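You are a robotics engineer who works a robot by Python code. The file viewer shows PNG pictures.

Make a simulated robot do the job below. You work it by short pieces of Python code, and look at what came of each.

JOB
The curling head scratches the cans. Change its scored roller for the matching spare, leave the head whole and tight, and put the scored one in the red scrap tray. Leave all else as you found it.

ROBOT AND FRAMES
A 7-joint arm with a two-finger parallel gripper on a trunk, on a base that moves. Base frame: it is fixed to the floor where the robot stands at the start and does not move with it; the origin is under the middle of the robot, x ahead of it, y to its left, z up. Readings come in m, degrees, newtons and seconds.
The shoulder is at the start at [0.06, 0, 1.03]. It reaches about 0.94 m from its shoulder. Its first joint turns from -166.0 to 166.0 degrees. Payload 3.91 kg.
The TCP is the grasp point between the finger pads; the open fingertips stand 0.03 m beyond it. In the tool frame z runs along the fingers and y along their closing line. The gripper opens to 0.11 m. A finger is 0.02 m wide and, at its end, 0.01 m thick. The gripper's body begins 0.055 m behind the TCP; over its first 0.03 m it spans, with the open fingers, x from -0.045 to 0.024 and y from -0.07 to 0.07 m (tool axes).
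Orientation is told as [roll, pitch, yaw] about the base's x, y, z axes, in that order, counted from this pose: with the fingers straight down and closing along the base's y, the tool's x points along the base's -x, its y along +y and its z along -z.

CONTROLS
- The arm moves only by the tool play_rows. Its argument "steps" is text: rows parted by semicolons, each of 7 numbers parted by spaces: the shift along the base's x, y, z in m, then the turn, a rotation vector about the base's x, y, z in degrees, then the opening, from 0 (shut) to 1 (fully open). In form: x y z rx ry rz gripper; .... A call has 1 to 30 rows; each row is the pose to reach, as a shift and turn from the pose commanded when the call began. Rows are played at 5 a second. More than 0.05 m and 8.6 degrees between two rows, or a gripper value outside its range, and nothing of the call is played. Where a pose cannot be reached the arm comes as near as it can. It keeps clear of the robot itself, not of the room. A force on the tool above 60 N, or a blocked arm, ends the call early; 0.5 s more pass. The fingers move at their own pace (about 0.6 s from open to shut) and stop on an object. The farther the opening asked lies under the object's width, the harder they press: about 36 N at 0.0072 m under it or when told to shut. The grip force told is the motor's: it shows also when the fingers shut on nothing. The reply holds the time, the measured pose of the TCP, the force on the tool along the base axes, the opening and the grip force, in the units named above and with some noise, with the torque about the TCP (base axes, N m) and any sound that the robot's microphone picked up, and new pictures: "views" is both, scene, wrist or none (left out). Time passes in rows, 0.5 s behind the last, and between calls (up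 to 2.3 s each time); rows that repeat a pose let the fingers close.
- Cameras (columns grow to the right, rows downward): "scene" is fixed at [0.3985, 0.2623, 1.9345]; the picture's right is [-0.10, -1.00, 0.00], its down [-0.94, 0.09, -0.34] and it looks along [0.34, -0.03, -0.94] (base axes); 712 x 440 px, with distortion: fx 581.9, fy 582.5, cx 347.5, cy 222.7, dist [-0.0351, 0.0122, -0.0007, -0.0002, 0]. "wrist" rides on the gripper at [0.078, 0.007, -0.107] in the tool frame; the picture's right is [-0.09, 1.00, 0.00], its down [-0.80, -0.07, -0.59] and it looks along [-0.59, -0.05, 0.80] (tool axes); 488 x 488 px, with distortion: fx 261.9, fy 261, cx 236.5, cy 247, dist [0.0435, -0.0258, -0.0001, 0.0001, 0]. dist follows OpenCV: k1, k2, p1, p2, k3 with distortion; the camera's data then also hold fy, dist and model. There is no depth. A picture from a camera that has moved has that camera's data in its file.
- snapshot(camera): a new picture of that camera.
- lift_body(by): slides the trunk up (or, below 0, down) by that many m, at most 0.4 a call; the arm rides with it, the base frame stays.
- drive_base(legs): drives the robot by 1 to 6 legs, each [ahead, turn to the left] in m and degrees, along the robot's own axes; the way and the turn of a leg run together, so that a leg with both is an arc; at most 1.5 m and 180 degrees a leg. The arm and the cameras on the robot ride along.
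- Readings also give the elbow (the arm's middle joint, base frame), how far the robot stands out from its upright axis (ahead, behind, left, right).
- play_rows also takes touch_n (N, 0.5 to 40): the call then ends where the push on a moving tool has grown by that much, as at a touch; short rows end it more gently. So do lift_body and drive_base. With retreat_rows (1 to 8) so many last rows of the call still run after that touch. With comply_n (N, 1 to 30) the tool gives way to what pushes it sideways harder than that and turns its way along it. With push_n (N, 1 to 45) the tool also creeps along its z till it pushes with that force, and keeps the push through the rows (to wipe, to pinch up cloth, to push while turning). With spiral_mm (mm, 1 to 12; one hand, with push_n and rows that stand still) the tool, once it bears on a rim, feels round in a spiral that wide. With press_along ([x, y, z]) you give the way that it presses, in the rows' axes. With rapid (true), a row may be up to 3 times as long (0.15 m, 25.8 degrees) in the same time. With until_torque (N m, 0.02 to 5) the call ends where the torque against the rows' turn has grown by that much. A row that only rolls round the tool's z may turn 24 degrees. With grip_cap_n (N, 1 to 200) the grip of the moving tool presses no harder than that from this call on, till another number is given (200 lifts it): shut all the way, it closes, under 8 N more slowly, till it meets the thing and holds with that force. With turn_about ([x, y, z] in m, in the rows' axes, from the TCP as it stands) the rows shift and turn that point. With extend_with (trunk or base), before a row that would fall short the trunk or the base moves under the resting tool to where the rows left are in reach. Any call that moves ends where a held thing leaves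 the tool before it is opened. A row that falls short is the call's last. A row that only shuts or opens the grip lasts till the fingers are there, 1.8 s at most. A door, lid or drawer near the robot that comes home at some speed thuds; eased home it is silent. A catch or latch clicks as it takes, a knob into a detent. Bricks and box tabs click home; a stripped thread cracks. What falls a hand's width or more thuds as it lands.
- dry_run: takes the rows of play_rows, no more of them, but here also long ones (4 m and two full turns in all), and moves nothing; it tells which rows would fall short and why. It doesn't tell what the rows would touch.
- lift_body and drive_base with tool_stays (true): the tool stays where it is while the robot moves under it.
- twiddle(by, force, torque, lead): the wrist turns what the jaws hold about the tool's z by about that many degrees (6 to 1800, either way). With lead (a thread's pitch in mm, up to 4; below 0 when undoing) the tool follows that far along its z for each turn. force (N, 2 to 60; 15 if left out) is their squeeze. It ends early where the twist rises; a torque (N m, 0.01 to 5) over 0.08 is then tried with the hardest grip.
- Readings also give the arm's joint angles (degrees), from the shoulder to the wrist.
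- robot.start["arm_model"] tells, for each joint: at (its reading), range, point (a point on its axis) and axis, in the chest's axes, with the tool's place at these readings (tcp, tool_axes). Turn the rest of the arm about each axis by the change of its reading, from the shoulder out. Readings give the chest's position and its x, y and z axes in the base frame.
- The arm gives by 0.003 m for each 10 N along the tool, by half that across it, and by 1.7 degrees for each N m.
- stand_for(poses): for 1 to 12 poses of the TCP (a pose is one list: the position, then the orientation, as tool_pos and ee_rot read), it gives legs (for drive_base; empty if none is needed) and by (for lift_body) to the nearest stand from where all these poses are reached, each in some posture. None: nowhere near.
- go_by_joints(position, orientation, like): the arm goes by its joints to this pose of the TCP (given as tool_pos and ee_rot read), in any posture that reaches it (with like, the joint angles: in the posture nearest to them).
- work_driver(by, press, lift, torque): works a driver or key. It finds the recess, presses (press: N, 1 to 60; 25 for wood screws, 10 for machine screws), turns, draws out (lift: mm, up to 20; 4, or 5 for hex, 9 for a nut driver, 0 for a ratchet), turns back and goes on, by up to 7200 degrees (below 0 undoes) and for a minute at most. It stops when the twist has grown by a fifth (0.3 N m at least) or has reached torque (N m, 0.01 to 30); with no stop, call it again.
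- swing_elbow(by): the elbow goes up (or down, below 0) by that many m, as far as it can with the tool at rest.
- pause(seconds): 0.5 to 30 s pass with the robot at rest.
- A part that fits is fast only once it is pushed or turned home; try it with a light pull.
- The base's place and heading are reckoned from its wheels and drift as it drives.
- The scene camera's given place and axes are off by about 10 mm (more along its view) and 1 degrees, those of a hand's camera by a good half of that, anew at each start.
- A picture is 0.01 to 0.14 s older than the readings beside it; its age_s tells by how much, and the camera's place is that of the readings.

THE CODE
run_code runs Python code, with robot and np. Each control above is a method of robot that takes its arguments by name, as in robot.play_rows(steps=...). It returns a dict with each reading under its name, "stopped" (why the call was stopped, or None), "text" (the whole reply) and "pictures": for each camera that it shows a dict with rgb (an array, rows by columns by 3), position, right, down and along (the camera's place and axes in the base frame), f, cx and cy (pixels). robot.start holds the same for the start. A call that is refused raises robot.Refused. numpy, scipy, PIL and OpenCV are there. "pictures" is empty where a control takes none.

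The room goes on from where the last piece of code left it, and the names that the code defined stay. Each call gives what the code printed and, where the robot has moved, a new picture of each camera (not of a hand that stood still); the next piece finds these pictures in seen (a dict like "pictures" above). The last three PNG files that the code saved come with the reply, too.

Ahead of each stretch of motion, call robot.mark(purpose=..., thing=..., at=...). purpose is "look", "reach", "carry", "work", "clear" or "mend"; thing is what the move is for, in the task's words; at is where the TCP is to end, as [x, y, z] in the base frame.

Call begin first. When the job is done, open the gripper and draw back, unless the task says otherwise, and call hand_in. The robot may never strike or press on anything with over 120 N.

Request:
begin()

```text
The code runs in /workdir/runs/start0.
t: 0.0
tool_pos: [0.4079, -0.0535, 1.1343]
ee_rot: [0.0, 0.0, 0.1]
force: [-0.1, -0.1, -0.1]
moment: [0.02, -0.01, -0.02]
gripper_width: 0.1099
grip_force: 0.1
joint angles: [6.2, -4.5, -2.4, 112.5, -0.2, 72.0, -8.6]
elbow: [0.0684, -0.003, 1.4167]
trunk travel left (down, up): [-0.475, 0.135]
robot x, y, heading: [0.0005, -0.0026, -0.1]
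stands out: [0.453, 0.25, 0.258, 0.258]
chest position: [0.0004, 0.0001, 1.0302]
chest axes: [[1.0, 0.0, 0.0], [0.0, 1.0, -0.0001], [0.0, 0.0001, 1.0]]
at 0 s; pictures: scene, wrist
```

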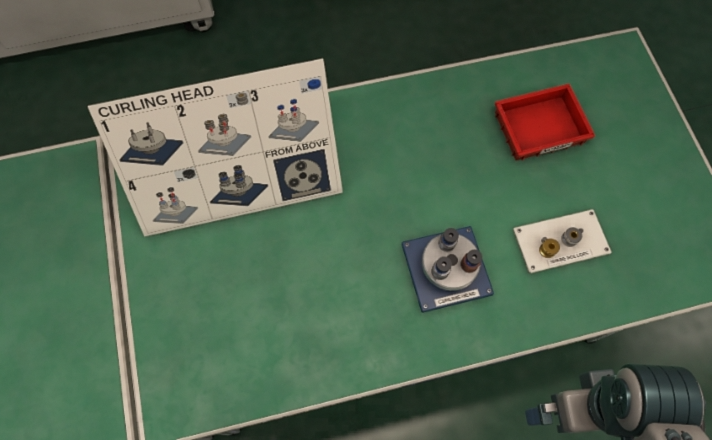

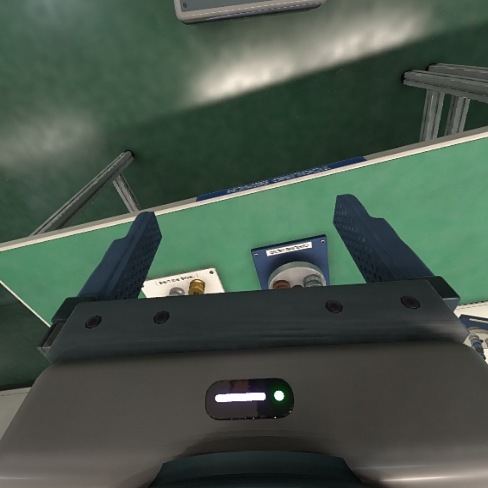

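```python
from PIL import Image
import cv2, json
s=robot.start
print({k:v for k,v in s.items() if k not in('pictures','text')})
for c,p in s['pictures'].items():
    print(c,{k:v for k,v in p.items() if k!='rgb'})
sc=s['pictures']['scene']['rgb']
def crop(img,box,k,name):
    im=Image.fromarray(img).crop(box); im=im.resize((int(im.width*k),int(im.height*k)),Image.BICUBIC); im.save(name)
crop(sc,(80,50,350,245),5,'card.png')
crop(sc,(390,195,625,320),6,'head.png')
crop(s['pictures']['wrist']['rgb'],(120,220,360,320),5,'w.png')
```

```text
{'stopped': None, 't': 0.0, 'tool_pos': [0.4079, -0.0535, 1.1343], 'ee_rot': [0.0, 0.0, 0.1], 'force': [-0.1, -0.1, -0.1], 'moment': [0.02, -0.01, -0.02], 'gripper_width': 0.1099, 'grip_force': 0.1, 'joint angles': [6.2, -4.5, -2.4, 112.5, -0.2, 72.0, -8.6], 'elbow': [0.0684, -0.003, 1.4167], 'trunk travel left (down, up)': [-0.475, 0.135], 'robot x, y, heading': [0.0005, -0.0026, -0.1], 'stands out': [0.453, 0.25, 0.258, 0.258], 'chest position': [0.0004, 0.0001, 1.0302], 'chest axes': [[1.0, 0.0, 0.0], [0.0, 1.0, -0.0001], [0.0, 0.0001, 1.0]], 'arm_model': {'at': [6.23, -4.5, -2.41, 112.54, -0.2, 71.95, -8.57], 'range': [[-164.0, 164.0], [-84.0, 118.0], [-147.0, 147.0], [2.0, 147.0], [-164.0, 164.0], [-115.0, 115.0], [-172.0, 172.0]], 'point': [[0.06, -0.0001, -0.1599], [0.06, -0.0001, 0.0001], [0.0511, 0.0009, 0.1137], [0.0676, -0.0025, 0.3819], [0.1844, -0.0203, 0.3831], [0.4082, -0.054, 0.3094], [0.4082, -0.054, 0.2394]], 'axis': [[0.0, 0.0001, -1.0], [0.1084, 0.9941, 0.0001], [-0.0781, 0.0085, 0.9969], [0.1501, 0.9887, 0.0034], [0.9402, -0.1417, -0.3097], [0.149, 0.9888, 0.0], [0.0001, 0.0, -1.0]], 'slides': [False, False, False, False, False, False, False], 'tcp': [0.4082, -0.054, 0.1044], 'tool_axes': [[-1.0, 0.0001, -0.0001], [0.0001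, 1.0, 0.0], [0.0001, 0.0, -1.0]]}}
scene {'position': array([0.3985, 0.2623, 1.9345]), 'right': array([-0.0954, -0.9954,  0.    ]), 'down': array([-0.935 ,  0.0896, -0.3432]), 'along': array([ 0.3416, -0.0328, -0.9393]), 'f': 581.9, 'cx': 347.5, 'cy': 222.7, 'fy': 582.5, 'dist': array([-0.0351,  0.0122, -0.0007, -0.0002,  0.    ]), 'model': 'radial', 'age_s': 0.043}
wrist {'position': array([ 0.3302, -0.0481,  1.2402]), 'right': array([ 8.840e-02,  9.961e-01, -1.000e-04]), 'down': array([ 0.8007, -0.071 ,  0.5948]), 'along': array([ 0.5924, -0.0527, -0.804 ]), 'f': 261.9, 'cx': 236.5, 'cy': 247.0, 'fy': 261.0, 'dist': array([ 0.0435, -0.0258, -0.0001,  0.0001,  0.    ]), 'model': 'radial', 'age_s': 0.027}
at 0 s; pictures: card.png, head.png, w.png
```

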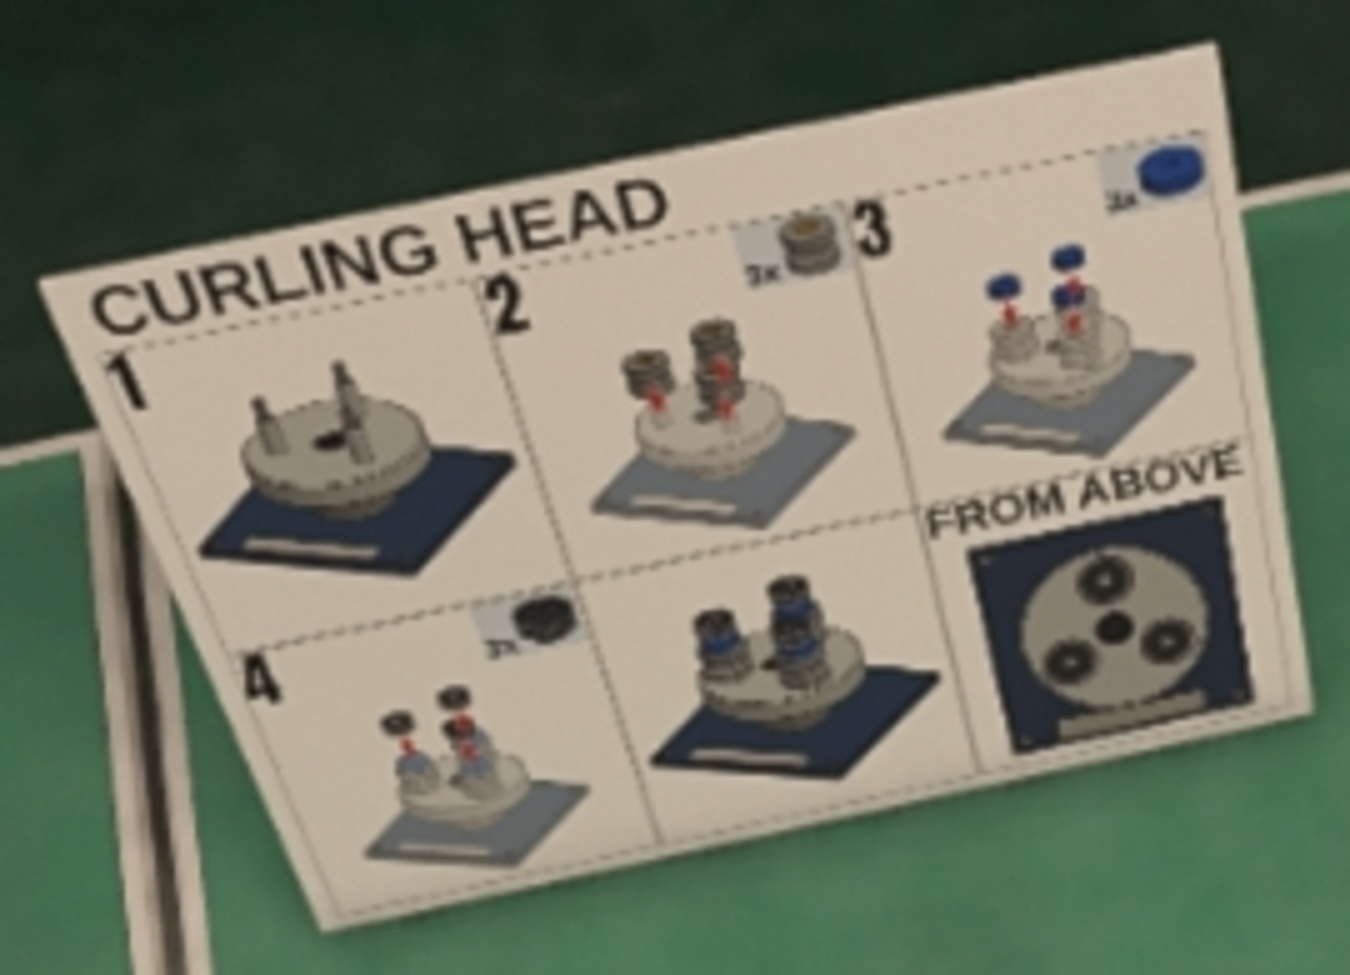

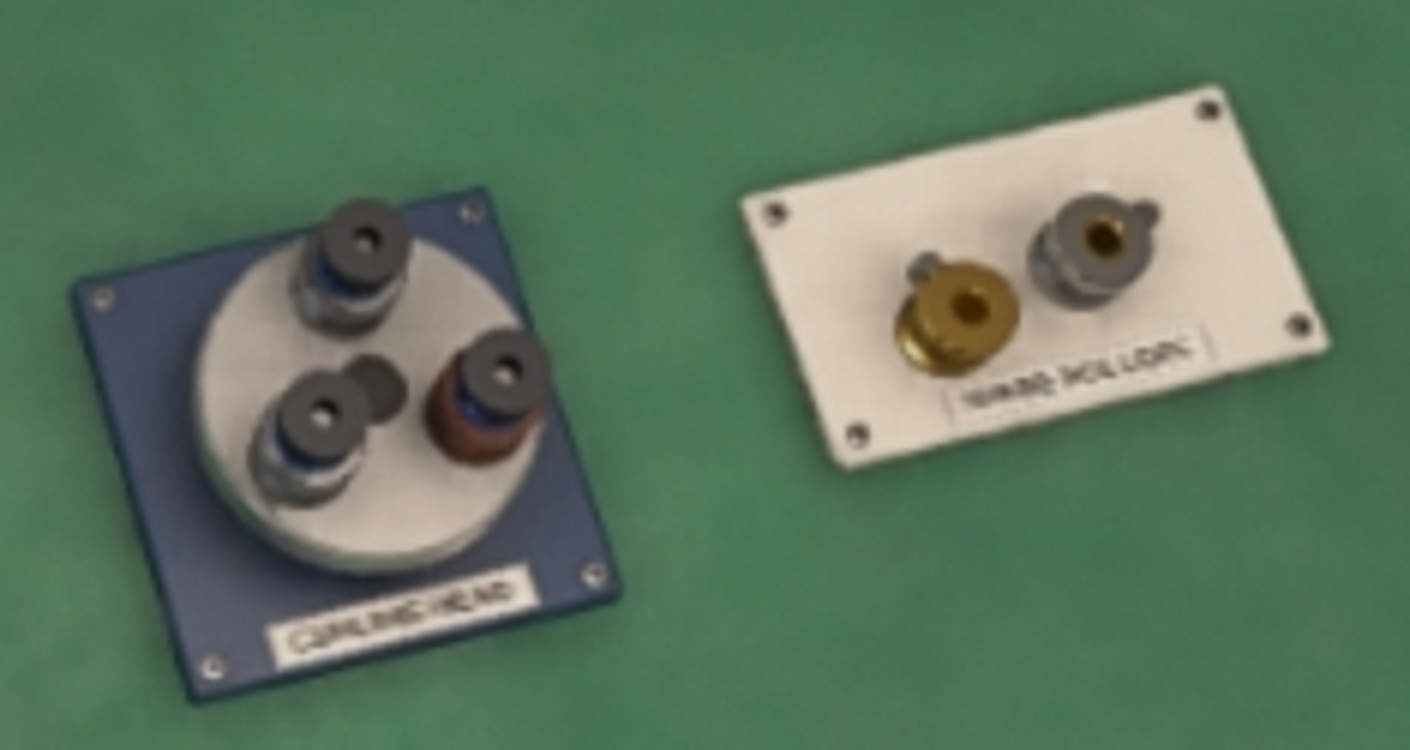

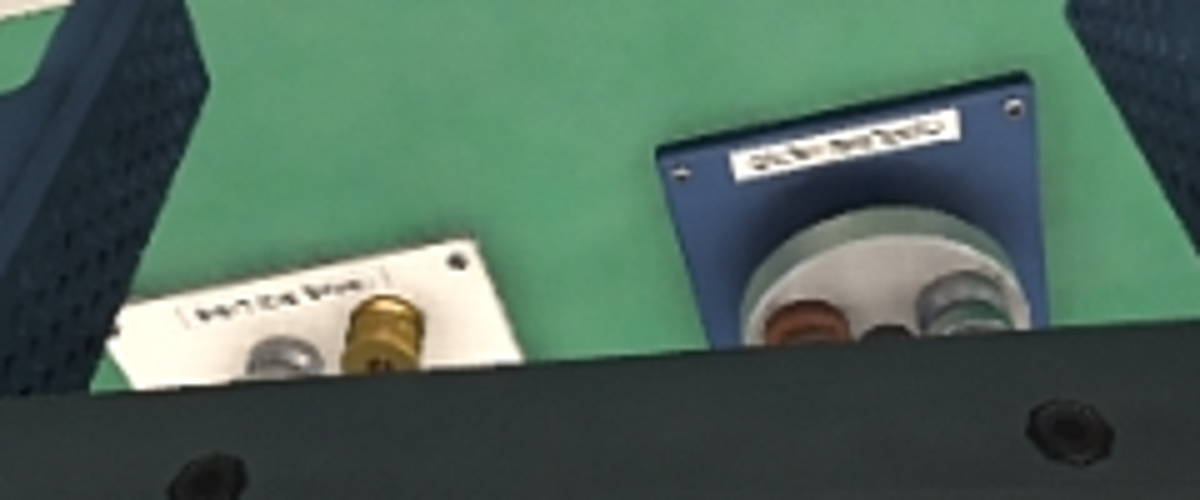

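```python
from scipy.spatial.transform import Rotation as Rot
def Kd(p):
    return np.array([[p['f'],0,p['cx']],[0,p.get('fy',p['f']),p['cy']],[0,0,1.]]),np.array(p['dist'],float)
def Rc(p): return np.array([p['right'],p['down'],p['along']],float).T
def ray(p,uv):
    K,d=Kd(p)
    n=cv2.undistortPoints(np.array([[uv]],float),K,d)[0,0]
    v=Rc(p)@np.array([n[0],n[1],1.]); return np.array(p['position'],float),v/np.linalg.norm(v)
def onz(p,uv,z):
    o,v=ray(p,uv); return o+v*(z-o[2])/v[2]
def proj(p,P):
    K,d=Kd(p); P=np.atleast_2d(np.array(P,float))
    q=(P-np.array(p['position']))@Rc(p)
    return cv2.projectPoints(q,np.zeros(3),np.zeros(3),K,d)[0][:,0]
def tri(obs):
    A=np.zeros((3,3));b=np.zeros(3)
    rs=[ray(p,uv) for p,uv in obs]
    for o,v in rs:
        M=np.eye(3)-np.outer(v,v);A+=M;b+=M@o
    X=np.linalg.solve(A,b)
    return X,[float(np.linalg.norm(np.cross(X-o,v))) for o,v in rs]
def avg(cam,n=6):
    ims=[]
    for i in range(n):
        r=robot.snapshot(camera=cam); p=r['pictures'][cam]; ims.append(p['rgb'].astype(float))
    p=dict(p); p['rgb']=np.clip(np.mean(ims,0),0,255).astype(np.uint8); return p
S0=avg('scene',8); W0=avg('wrist',8)
np.set_printoptions(precision=4,suppress=True)
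def sc_(x,y): return (390+x/6-.5,195+y/6-.5)
def w_(x,y): return (120+x/5-.5,220+y/5-.5)
for n,a,b in [('blueFL',sc_(213,668),w_(1013,107)),('blueFR',sc_(595,574),w_(682,174)),('whiteFL',sc_(858,434),w_(458,261))]:
    print(n,tri([(S0,a),(W0,b)]))
crop(S0['rgb'],(390,195,625,320),6,'head.png')
crop(S0['rgb'],(480,70,610,175),8,'tray.png')
crop(S0['rgb'],(80,50,350,245),5,'card.png')
```

```text
blueFL (array([0.6185, 0.0888, 0.8419]), [0.00611380111352577, 0.006113801113525611])
blueFR (array([ 0.6327, -0.0346,  0.8526]), [0.004924480471487109, 0.004924480471487303])
whiteFL (array([ 0.6676, -0.1251,  0.8557]), [0.0032388234383883964, 0.003238823438388367])
at 0 s; pictures: head.png, tray.png, card.png
```

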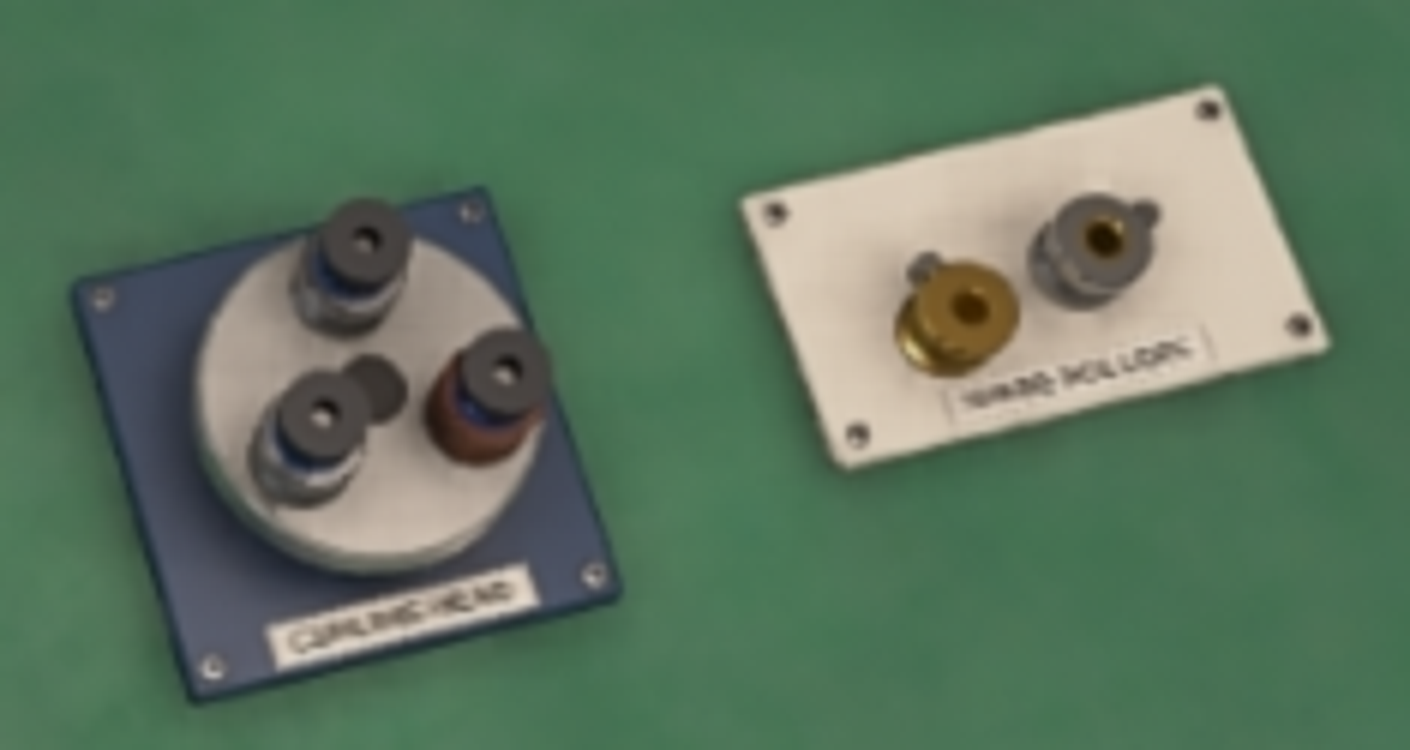

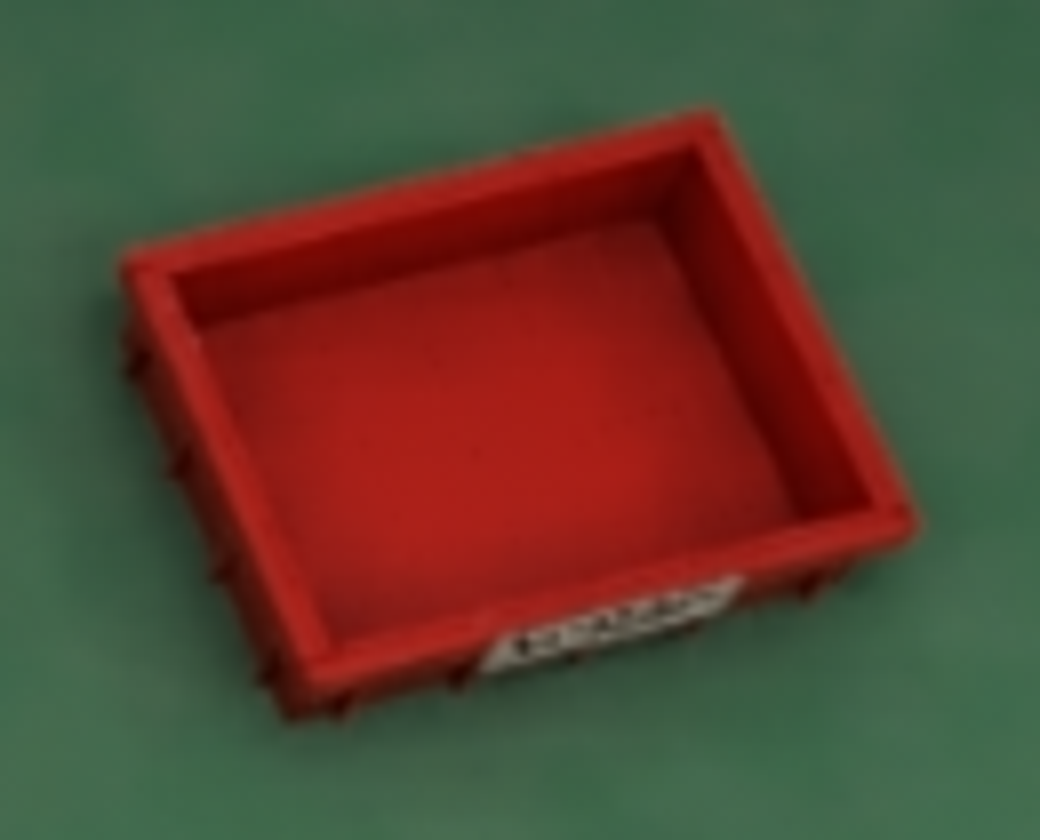

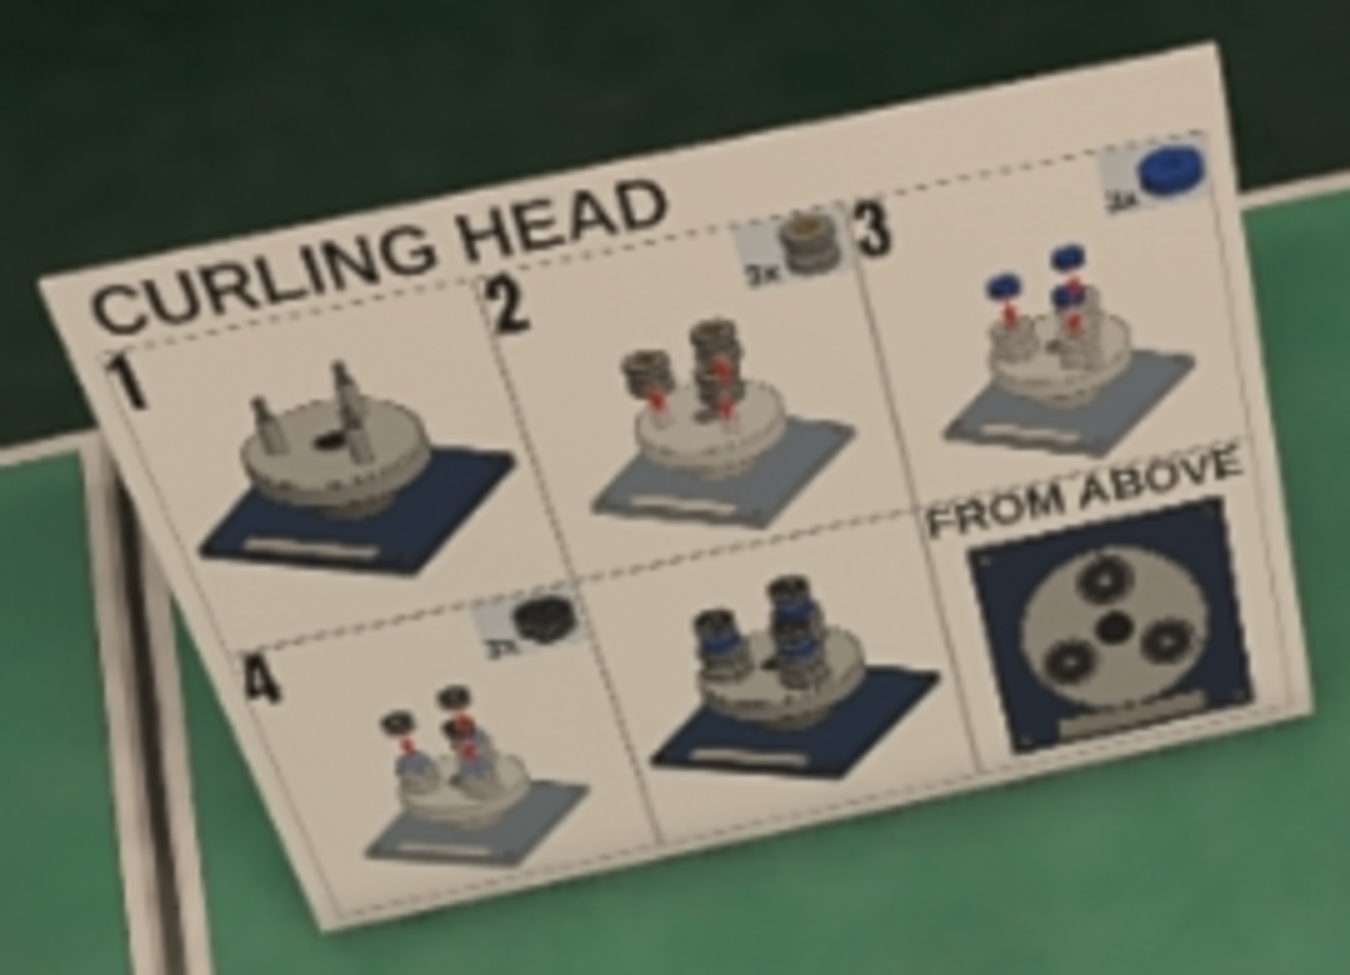

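```python
for z in (0.85,):
    C=[onz(S0,sc_(*a),z) for a in [(213,668),(595,574),(472,210),(103,298)]]
    print(np.array(C)); c0=np.mean(C,0); print(c0)
    C=[onz(S0,sc_(*a),z) for a in [(858,434),(1299,325),(1208,110),(775,212)]]
    print(np.array(C))
for z in (0.90,0.92,0.94,0.96):
    N=[onz(S0,sc_(*a),z) for a in [(507,370),(322,414),(366,240)]]
    print(z,np.array(N),np.mean(N,0))
for z in (0.88,0.89,0.9): print('disc',onz(S0,sc_(372,388),z))
print('spares',onz(S0,sc_(968,305),.875),onz(S0,sc_(1104,237),.875))
print('pegs',onz(S0,sc_(928,265),.86),onz(S0,sc_(1146,213),.86))
T=[onz(S0,(480+a[0]/8,70+a[1]/8),.89) for a in [(122,258),(712,108),(918,530),(305,685)]]
print(np.array(T),np.mean(T,0))
print('edge',onz(S0,(300,405),.845),onz(S0,(700,300),.845))
print(robot.stand_for(poses=[[0.68,-0.02,0.95,0,0,0],[0.72,-0.2,0.87,0,0,0],[0.95,-0.22,0.9,0,0,0]]))
```

```text
[[ 0.6127  0.0947  0.85  ]
 [ 0.6308 -0.0307  0.85  ]
 [ 0.7558 -0.0119  0.85  ]
 [ 0.7373  0.1133  0.85  ]]
[0.6842 0.0413 0.85  ]
[[ 0.6681 -0.1238  0.85  ]
 [ 0.6902 -0.2762  0.85  ]
 [ 0.7671 -0.2641  0.85  ]
 [ 0.7455 -0.1117  0.85  ]]
0.9 [[ 0.6865 -0.0014  0.9   ]
 [ 0.678   0.0579  0.9   ]
 [ 0.7327  0.0356  0.9   ]] [0.6991 0.0307 0.9   ]
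0.92 [[0.6809 0.0037 0.92  ]
 [0.6726 0.0618 0.92  ]
 [0.7263 0.04   0.92  ]] [0.6933 0.0352 0.92  ]
0.94 [[0.6753 0.0088 0.94  ]
 [0.6672 0.0658 0.94  ]
 [0.7198 0.0443 0.94  ]] [0.6874 0.0396 0.94  ]
0.96 [[0.6698 0.0139 0.96  ]
 [0.6618 0.0697 0.96  ]
 [0.7133 0.0487 0.96  ]] [0.6816 0.0441 0.96  ]
disc [0.6903 0.0369 0.88  ]
disc [0.6875 0.0391 0.89  ]
disc [0.6848 0.0412 0.9   ]
spares [ 0.7005 -0.1588  0.875 ] [ 0.7188 -0.2078  0.875 ]
pegs [ 0.7195 -0.1546  0.86  ] [ 0.7302 -0.2302  0.86  ]
[[ 1.0136 -0.1047  0.89  ]
 [ 1.0444 -0.2689  0.89  ]
 [ 0.9164 -0.2928  0.89  ]
 [ 0.8878 -0.1278  0.89  ]] [ 0.9656 -0.1986  0.89  ]
edge [0.4563 0.3423 0.845 ] [ 0.5723 -0.4357  0.845 ]
{'stopped': None, 'text': 'legs: [[0.0, -26.6], [0.3354, 0.0], [0.0, 26.6]]\nby: 0.0', 'legs': [[0.0, -26.6], [0.3354, 0.0], [0.0, 26.6]], 'by': 0.0, 'pictures': {}}
at 0 s; pictures: scene, wrist
```

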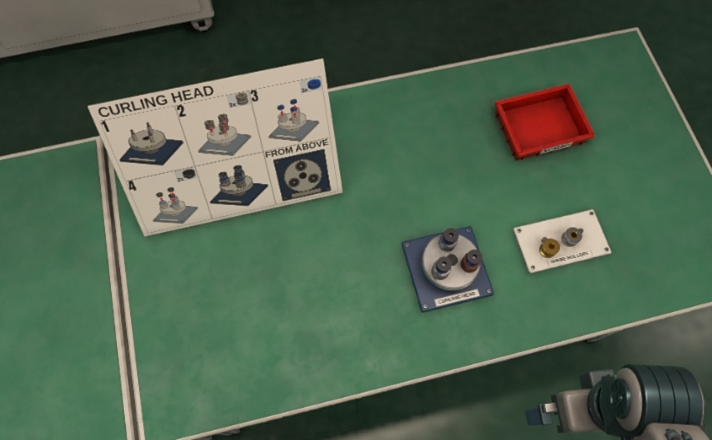

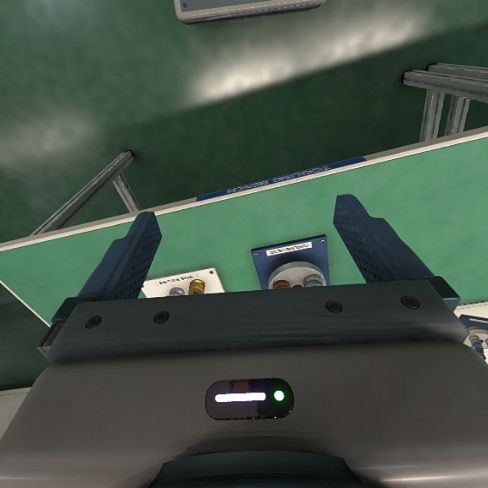

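```python
for z in (0.1,0.2,0.3,0.4): print(z,onz(W0,(250,16),z),onz(W0,(185,22),z),onz(W0,(320,5),z))
print('legs',onz(W0,(127,155),0),onz(W0,(408,77),0))
cur=np.array(s['tool_pos'])
for d in (0.12,0.16,0.19,0.22):
  for P in ([0.95,-0.195,0.885],[0.95,-0.195,0.96]):
    t=np.array(P)-[d,0,0]-cur
    r=robot.dry_run(steps=f"{t[0]} {t[1]} {t[2]} 0 0 0 0.5")
    print(d,P,r['text'])
```

```text
0.1 [0.2448 0.0031 0.1   ] [ 0.2408 -0.2095  0.1   ] [0.238  0.2262 0.1   ]
0.2 [ 0.2523 -0.0014  0.2   ] [ 0.2487 -0.1953  0.2   ] [0.246  0.2021 0.2   ]
0.3 [ 0.2597 -0.0059  0.3   ] [ 0.2565 -0.1812  0.3   ] [0.2541 0.1781 0.3   ]
0.4 [ 0.2672 -0.0103  0.4   ] [ 0.2643 -0.167   0.4   ] [0.2622 0.154  0.4   ]
legs [ 0.6693 -0.5877  0.    ] [0.4739 0.6147 0.    ]
0.12 [0.95, -0.195, 0.885] would fall short: row 1 (row 1: the arm is stretched; short by 0.076 m and 0.0 degrees; no clear posture reaches the last pose from here; it does with the base 0.2 m ahead and 0.0 to the left; with extend_with the robot looks for a place from which the rows are in reach)
0.12 [0.95, -0.195, 0.96] would fall short: row 1 (row 1: the arm is stretched; short by 0.086 m and 0.0 degrees; no clear posture reaches the last pose from here; it does with the base 0.2 m ahead and 0.0 to the left; with extend_with the robot looks for a place from which the rows are in reach)
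0.16 [0.95, -0.195, 0.885] would fall short: row 1 (row 1: the arm is stretched; short by 0.029 m and 0.0 degrees; no clear posture reaches the last pose from here; it does with the base 0.1 m ahead and 0.0 to the left; it does with the tool turned by [0.0, -30.0, 0.0] degrees about the base axes; with extend_with the robot looks for a place from which the rows are in reach)
0.16 [0.95, -0.195, 0.96] would fall short: row 1 (row 1: the arm is stretched; short by 0.042 m and 0.0 degrees; no clear posture reaches the last pose from here; it does with the base 0.1 m ahead and 0.0 to the left; it does with the tool turned by [0.0, -30.0, 0.0] degrees about the base axes; with extend_with the robot looks for a place from which the rows are in reach)
0.19 [0.95, -0.195, 0.885] every row is in reach
0.19 [0.95, -0.195, 0.96] would fall short: row 1 (row 1: the arm is stretched; short by 0.007 m and 0.0 degrees; the last pose is in reach with the trunk moved by 0.05 m; with extend_with the robot looks for a place from which the rows are in reach)
0.22 [0.95, -0.195, 0.885] every row is in reach
0.22 [0.95, -0.195, 0.96] every row is in reach
at 0 s; pictures: scene, wrist
```

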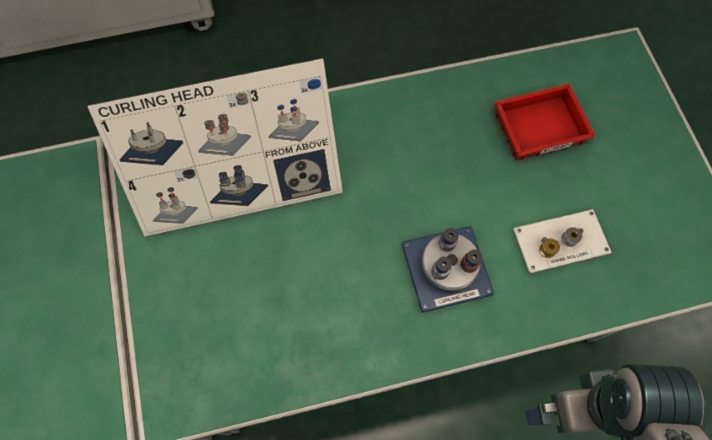

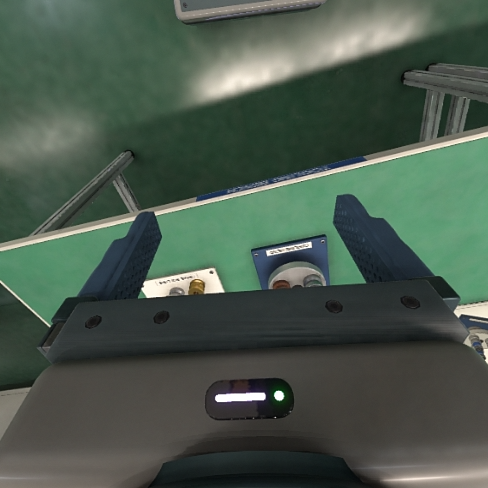

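```python
robot.mark(purpose="reach",thing="nut of the scored roller",at=[0.618,-0.054,1.134])
r=robot.drive_base(legs=[[0.21,0]])
print(r['text'])
W1=avg('wrist',6)
print({k:v for k,v in W1.items() if k!='rgb'})
crop(W1['rgb'],(80,90,400,300),4,'w.png')
```

```text
t: 1.9
tool_pos: [0.6166, -0.0515, 1.1347]
ee_rot: [0.0, 0.0, 0.3]
force: [0.6, 0.2, -0.5]
moment: [-0.01, -0.01, -0.04]
gripper_width: 0.1099
grip_force: 0.1
joint angles: [6.2, -4.5, -2.4, 112.5, -0.2, 72.0, -8.6]
elbow: [0.2752, -0.0028, 1.4108]
trunk travel left (down, up): [-0.475, 0.135]
robot x, y, heading: [0.2105, 0.0009, 0.5]
stands out: [0.454, 0.25, 0.258, 0.258]
chest position: [0.2081, -0.0005, 1.0298]
chest axes: [[1.0, 0.0066, -0.0004], [-0.0066, 1.0, -0.0001], [0.0004, 0.0001, 1.0]]
{'position': array([ 0.5392, -0.0451,  1.2394]), 'right': array([0.0823, 0.9966, 0.0005]), 'down': array([ 0.8017, -0.0665,  0.5941]), 'along': array([ 0.5921, -0.0485, -0.8045]), 'f': 261.9, 'cx': 236.5, 'cy': 247.0, 'fy': 261.0, 'dist': array([ 0.0435, -0.0258, -0.0001,  0.0001,  0.    ]), 'model': 'radial', 'age_s': 0.041}
at 2 s; pictures: scene, wrist, w.png
```

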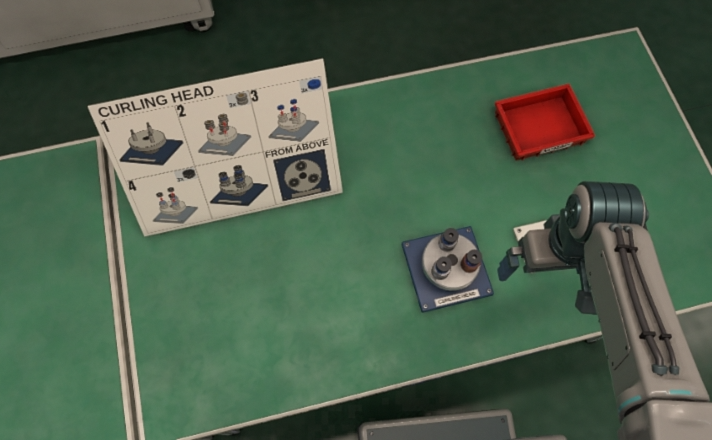

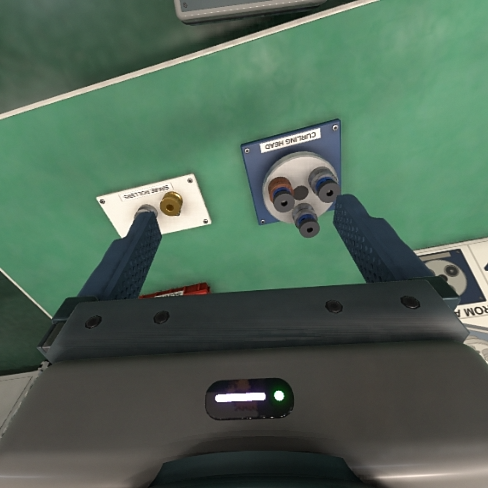

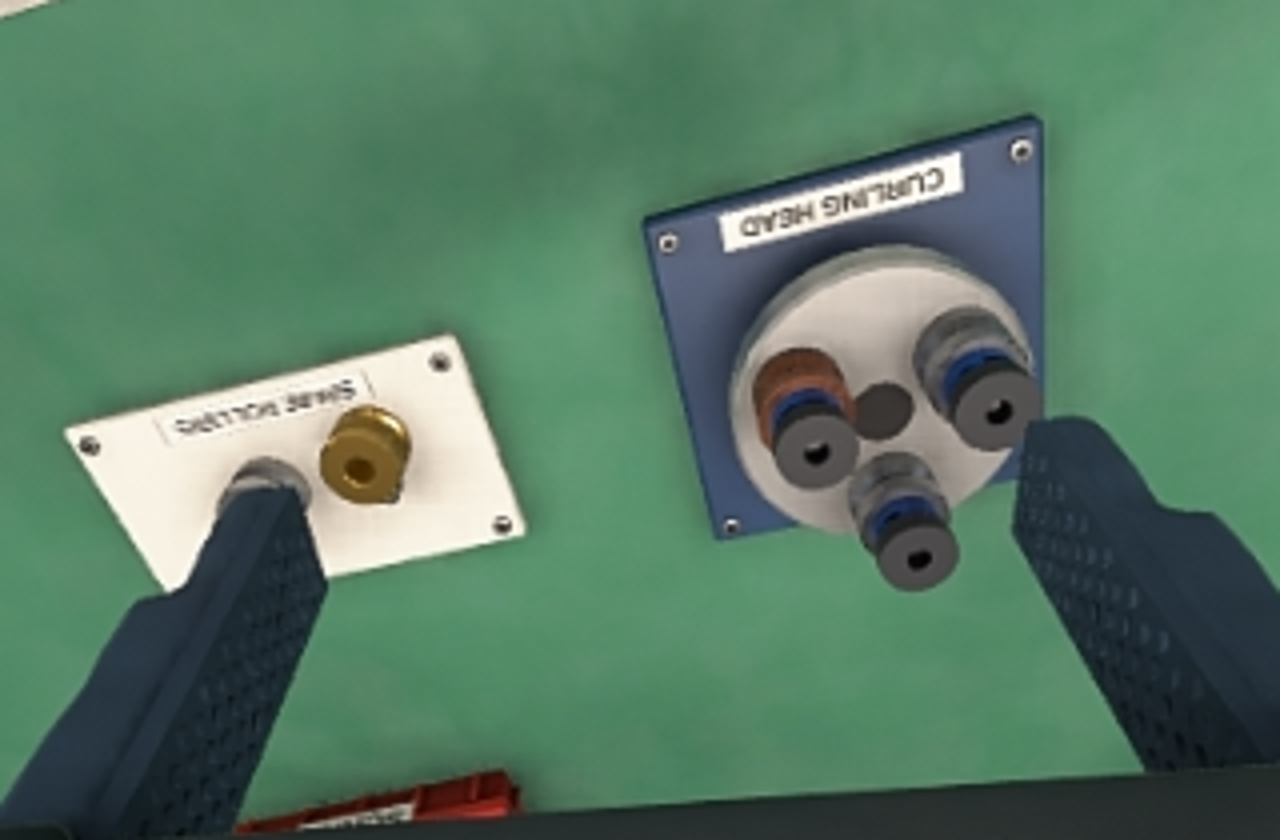

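```python
def w1(x,y): return (80+x/4-.5,90+y/4-.5)
for n,a,b,c in [('blueFL',sc_(213,668),w_(1013,107),w1(1021,151)),('blueFR',sc_(595,574),w_(682,174),w1(668,243)),('whiteFL',sc_(858,434),w_(458,261),w1(440,362))]:
    print(n,tri([(W1,c),(W0,b)]),tri([(W1,c),(S0,a)]))
for n,a,c in [('nutS',sc_(507,370),w1(815,453)),('nutL',sc_(322,414),w1(997,411)),('nutF',sc_(366,240),w1(918,558)),('disc',sc_(372,388),w1(884,411)),('brass',sc_(968,305),w1(360,468))]:
    print(n,tri([(W1,c),(S0,a)]),onz(W1,c,.95))
crop(W1['rgb'],(255,145,350,245),12,'w.png')
```

```text
blueFL (array([0.6408, 0.0926, 0.8186]), [8.855015700622052e-05, 8.855015700622525e-05]) (array([0.6279, 0.0899, 0.8273]), [0.01055179096402003, 0.010551790964020001])
blueFR (array([ 0.6621, -0.0387,  0.8196]), [0.0007569866795542319, 0.0007569866795542132]) (array([ 0.644 , -0.0368,  0.8416]), [0.011577561351360668, 0.011577561351360371])
whiteFL (array([ 0.7036, -0.137 ,  0.8171]), [0.0006447772335735818, 0.000644777233573526]) (array([ 0.6606, -0.1106,  0.9084]), [0.009486640358847808, 0.009486640358847772])
nutS (array([0.6827, 0.0046, 0.9452]), [0.009782952054381002, 0.009782952054381048]) [ 0.6899 -0.0003  0.95  ]
nutL (array([0.6781, 0.0606, 0.9345]), [0.00981615352661279, 0.009816153526612912]) [0.6807 0.0528 0.95  ]
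nutF (array([0.7266, 0.0397, 0.9431]), [0.008791956888200298, 0.008791956888200291]) [0.7308 0.034  0.95  ]
disc (array([0.6955, 0.0354, 0.8933]), [0.009344440297932166, 0.009344440297932247]) [0.6778 0.0197 0.95  ]
brass (array([ 0.6814, -0.1346,  0.9491]), [0.005126096921356585, 0.00512609692135664]) [ 0.6836 -0.1394  0.95  ]
at 2 s; pictures: w.png
```

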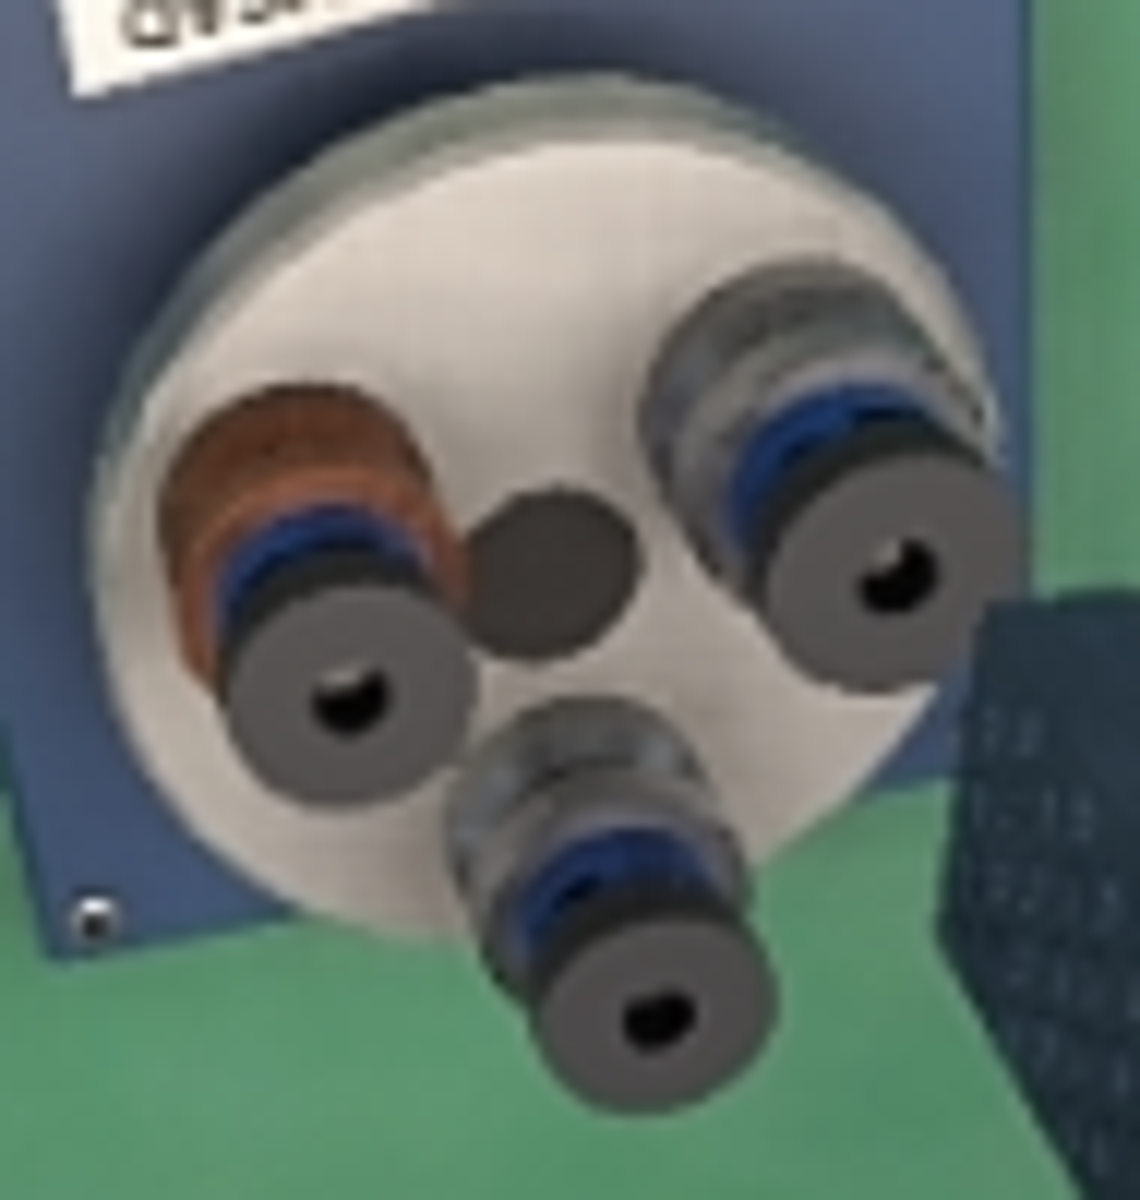

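```python
LOG=[]
def state(n=1):
    ps=[];rs=[]
    for i in range(n):
        r=robot.snapshot(camera='wrist')
        ps.append(r['tool_pos']);rs.append(r['ee_rot'])
    return np.mean(ps,0),np.mean(rs,0)
r_=robot.snapshot(camera='wrist'); print(r_['text'], list(r_.keys()))
R0=np.diag([-1.,1,-1])
def Rtool(e): return Rot.from_euler('xyz',e,degrees=True).as_matrix()@R0
def fmt(rows): return '; '.join(' '.join(f'{x:.5f}' for x in r) for r in rows)
def brief(r):
    print({k:r.get(k) for k in ('t','tool_pos','ee_rot','force','moment','gripper_width','grip_force','stopped','joint angles')})
CMD={'p':np.array(r['tool_pos'],float),'e':np.array(r['ee_rot'],float),'g':1.0}
def path_rows(wps,speed=0.03,rs=7.0,nmin=2,ease=True):
    # wps: list of (pos, euler, opening m); smooth polyline from CMD
    P=[CMD['p']]+[np.array(w[0],float) for w in wps]
    E=[CMD['e']]+[np.array(w[1],float) for w in wps]
    G=[CMD['g']]+[w[2]/0.11 for w in wps]
    L=[0]
    for i in range(1,len(P)):
        L.append(L[-1]+max(np.linalg.norm(P[i]-P[i-1])/speed,np.linalg.norm(E[i]-E[i-1])/rs,1e-3))
    n=int(max(nmin,np.ceil(L[-1]*(1.25 if ease else 1))))
    rows=[]
    Rc0=Rot.from_euler('xyz',E[0],degrees=True)
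    for k in range(1,n+1):
        u=k/n
        if ease: u=0.6*u+0.4*(3*u*u-2*u**3)
        l=u*L[-1]
        p=np.array([np.interp(l,L,[q[j] for q in P]) for j in range(3)])
        e=np.array([np.interp(l,L,[q[j] for q in E]) for j in range(3)])
        g=np.interp(l,L,G)
        rv=(Rot.from_euler('xyz',e,degrees=True)*Rc0.inv()).as_rotvec(degrees=True)
        rows.append(list(p-P[0])+list(rv)+[float(np.clip(g,0,1))])
    return rows,P[-1],E[-1],G[-1]
def go(wps,speed=0.03,rs=6.8,nmin=2,ease=True,**kw):
    rows,p,e,g=path_rows(wps,speed,rs,nmin,ease)
    r=robot.play_rows(steps=fmt(rows),**kw)
    CMD.update(p=p,e=e,g=g)
    if r['stopped']:
        CMD['p']=np.array(r['tool_pos'],float)
    brief(r); return r
VIEWS={'W0':W0,'W1':W1}
robot.mark(purpose="reach",thing="nut of the scored roller",at=[0.702,0.004,0.94])
r=go([([0.68,-0.02,1.05],[0,0,34],0.07)])
W2=avg('wrist',6); VIEWS['W2']=W2
crop(W2['rgb'],(0,0,488,310),3,'w.png')
```

```text
taken ['stopped', 'text', 'taken', 'pictures']
{'t': 3.9, 'tool_pos': [0.6798, -0.0193, 1.0497], 'ee_rot': [-0.1, 0.2, 34.2], 'force': [0.4, -0.9, -0.1], 'moment': [-0.03, 0.0, 0.0], 'gripper_width': 0.07, 'grip_force': 0.0, 'stopped': None, 'joint angles': [3.7, 8.4, 0.8, 112.2, -0.3, 59.6, -36.5]}
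at 4 s; pictures: scene, wrist, w.png
```

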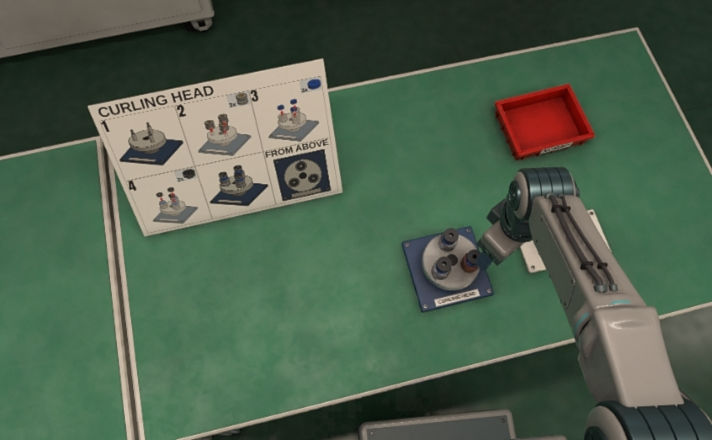

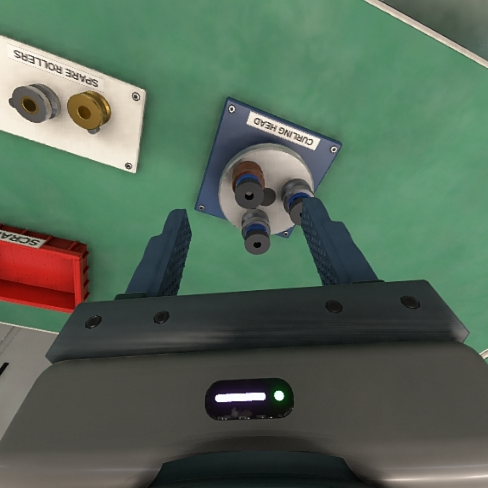

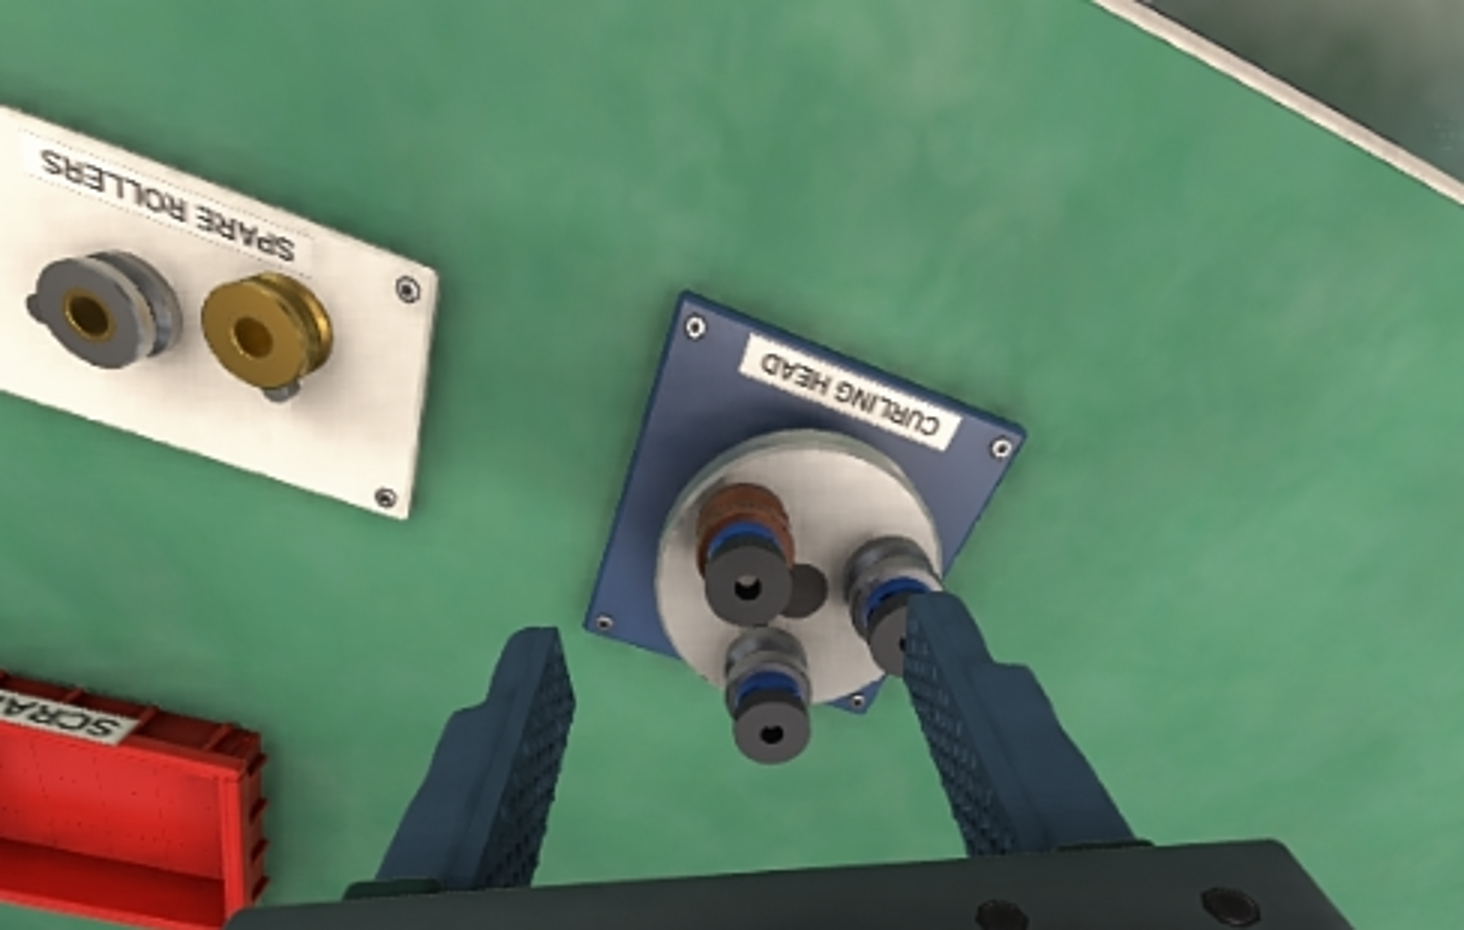

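```python
def w2(x,y): return (x/3-.5,y/3-.5)
for n,b,c in [('blueFL',w1(1021,151),w2(1001,447)),('blueFR',w1(668,243),w2(695,327)),('blueBR',w1(731,526),w2(604,623)),('whiteFL',w1(440,362),w2(407,290)),('whiteBL',w1(502,525),w2(385,497)),('nutS',w1(815,453),w2(748,587)),('nutF',w1(918,558),w2(771,734)),('brass',w1(360,468),w2(252,337))]:
    print(n,tri([(W1,b),(W2,c)]))
crop(W2['rgb'],(0,60,130,150),10,'sp.png')
crop(W2['rgb'],(210,135,325,260),10,'w.png')
```

```text
blueFL (array([0.636 , 0.086 , 0.8379]), [0.00025312126908636314, 0.0002531212690865542])
blueFR (array([ 0.6566, -0.0391,  0.8391]), [0.000614836098156197, 0.000614836098156203])
blueBR (array([ 0.7755, -0.0194,  0.8478]), [0.00037839132897771557, 0.00037839132897758427])
whiteFL (array([ 0.6984, -0.134 ,  0.8301]), [0.0007514118959015464, 0.0007514118959014213])
whiteBL (array([ 0.7756, -0.1206,  0.8319]), [0.0007025768193933747, 0.0007025768193934946])
nutS (array([0.6937, 0.001 , 0.9432]), [0.00030288166695861915, 0.000302881666958773])
nutF (array([0.7388, 0.0373, 0.938 ]), [2.698817749678036e-06, 2.698817749680536e-06])
brass (array([ 0.7349, -0.1728,  0.8466]), [0.0004296678533387288, 0.0004296678533386031])
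at 4 s; pictures: sp.png, w.png
```

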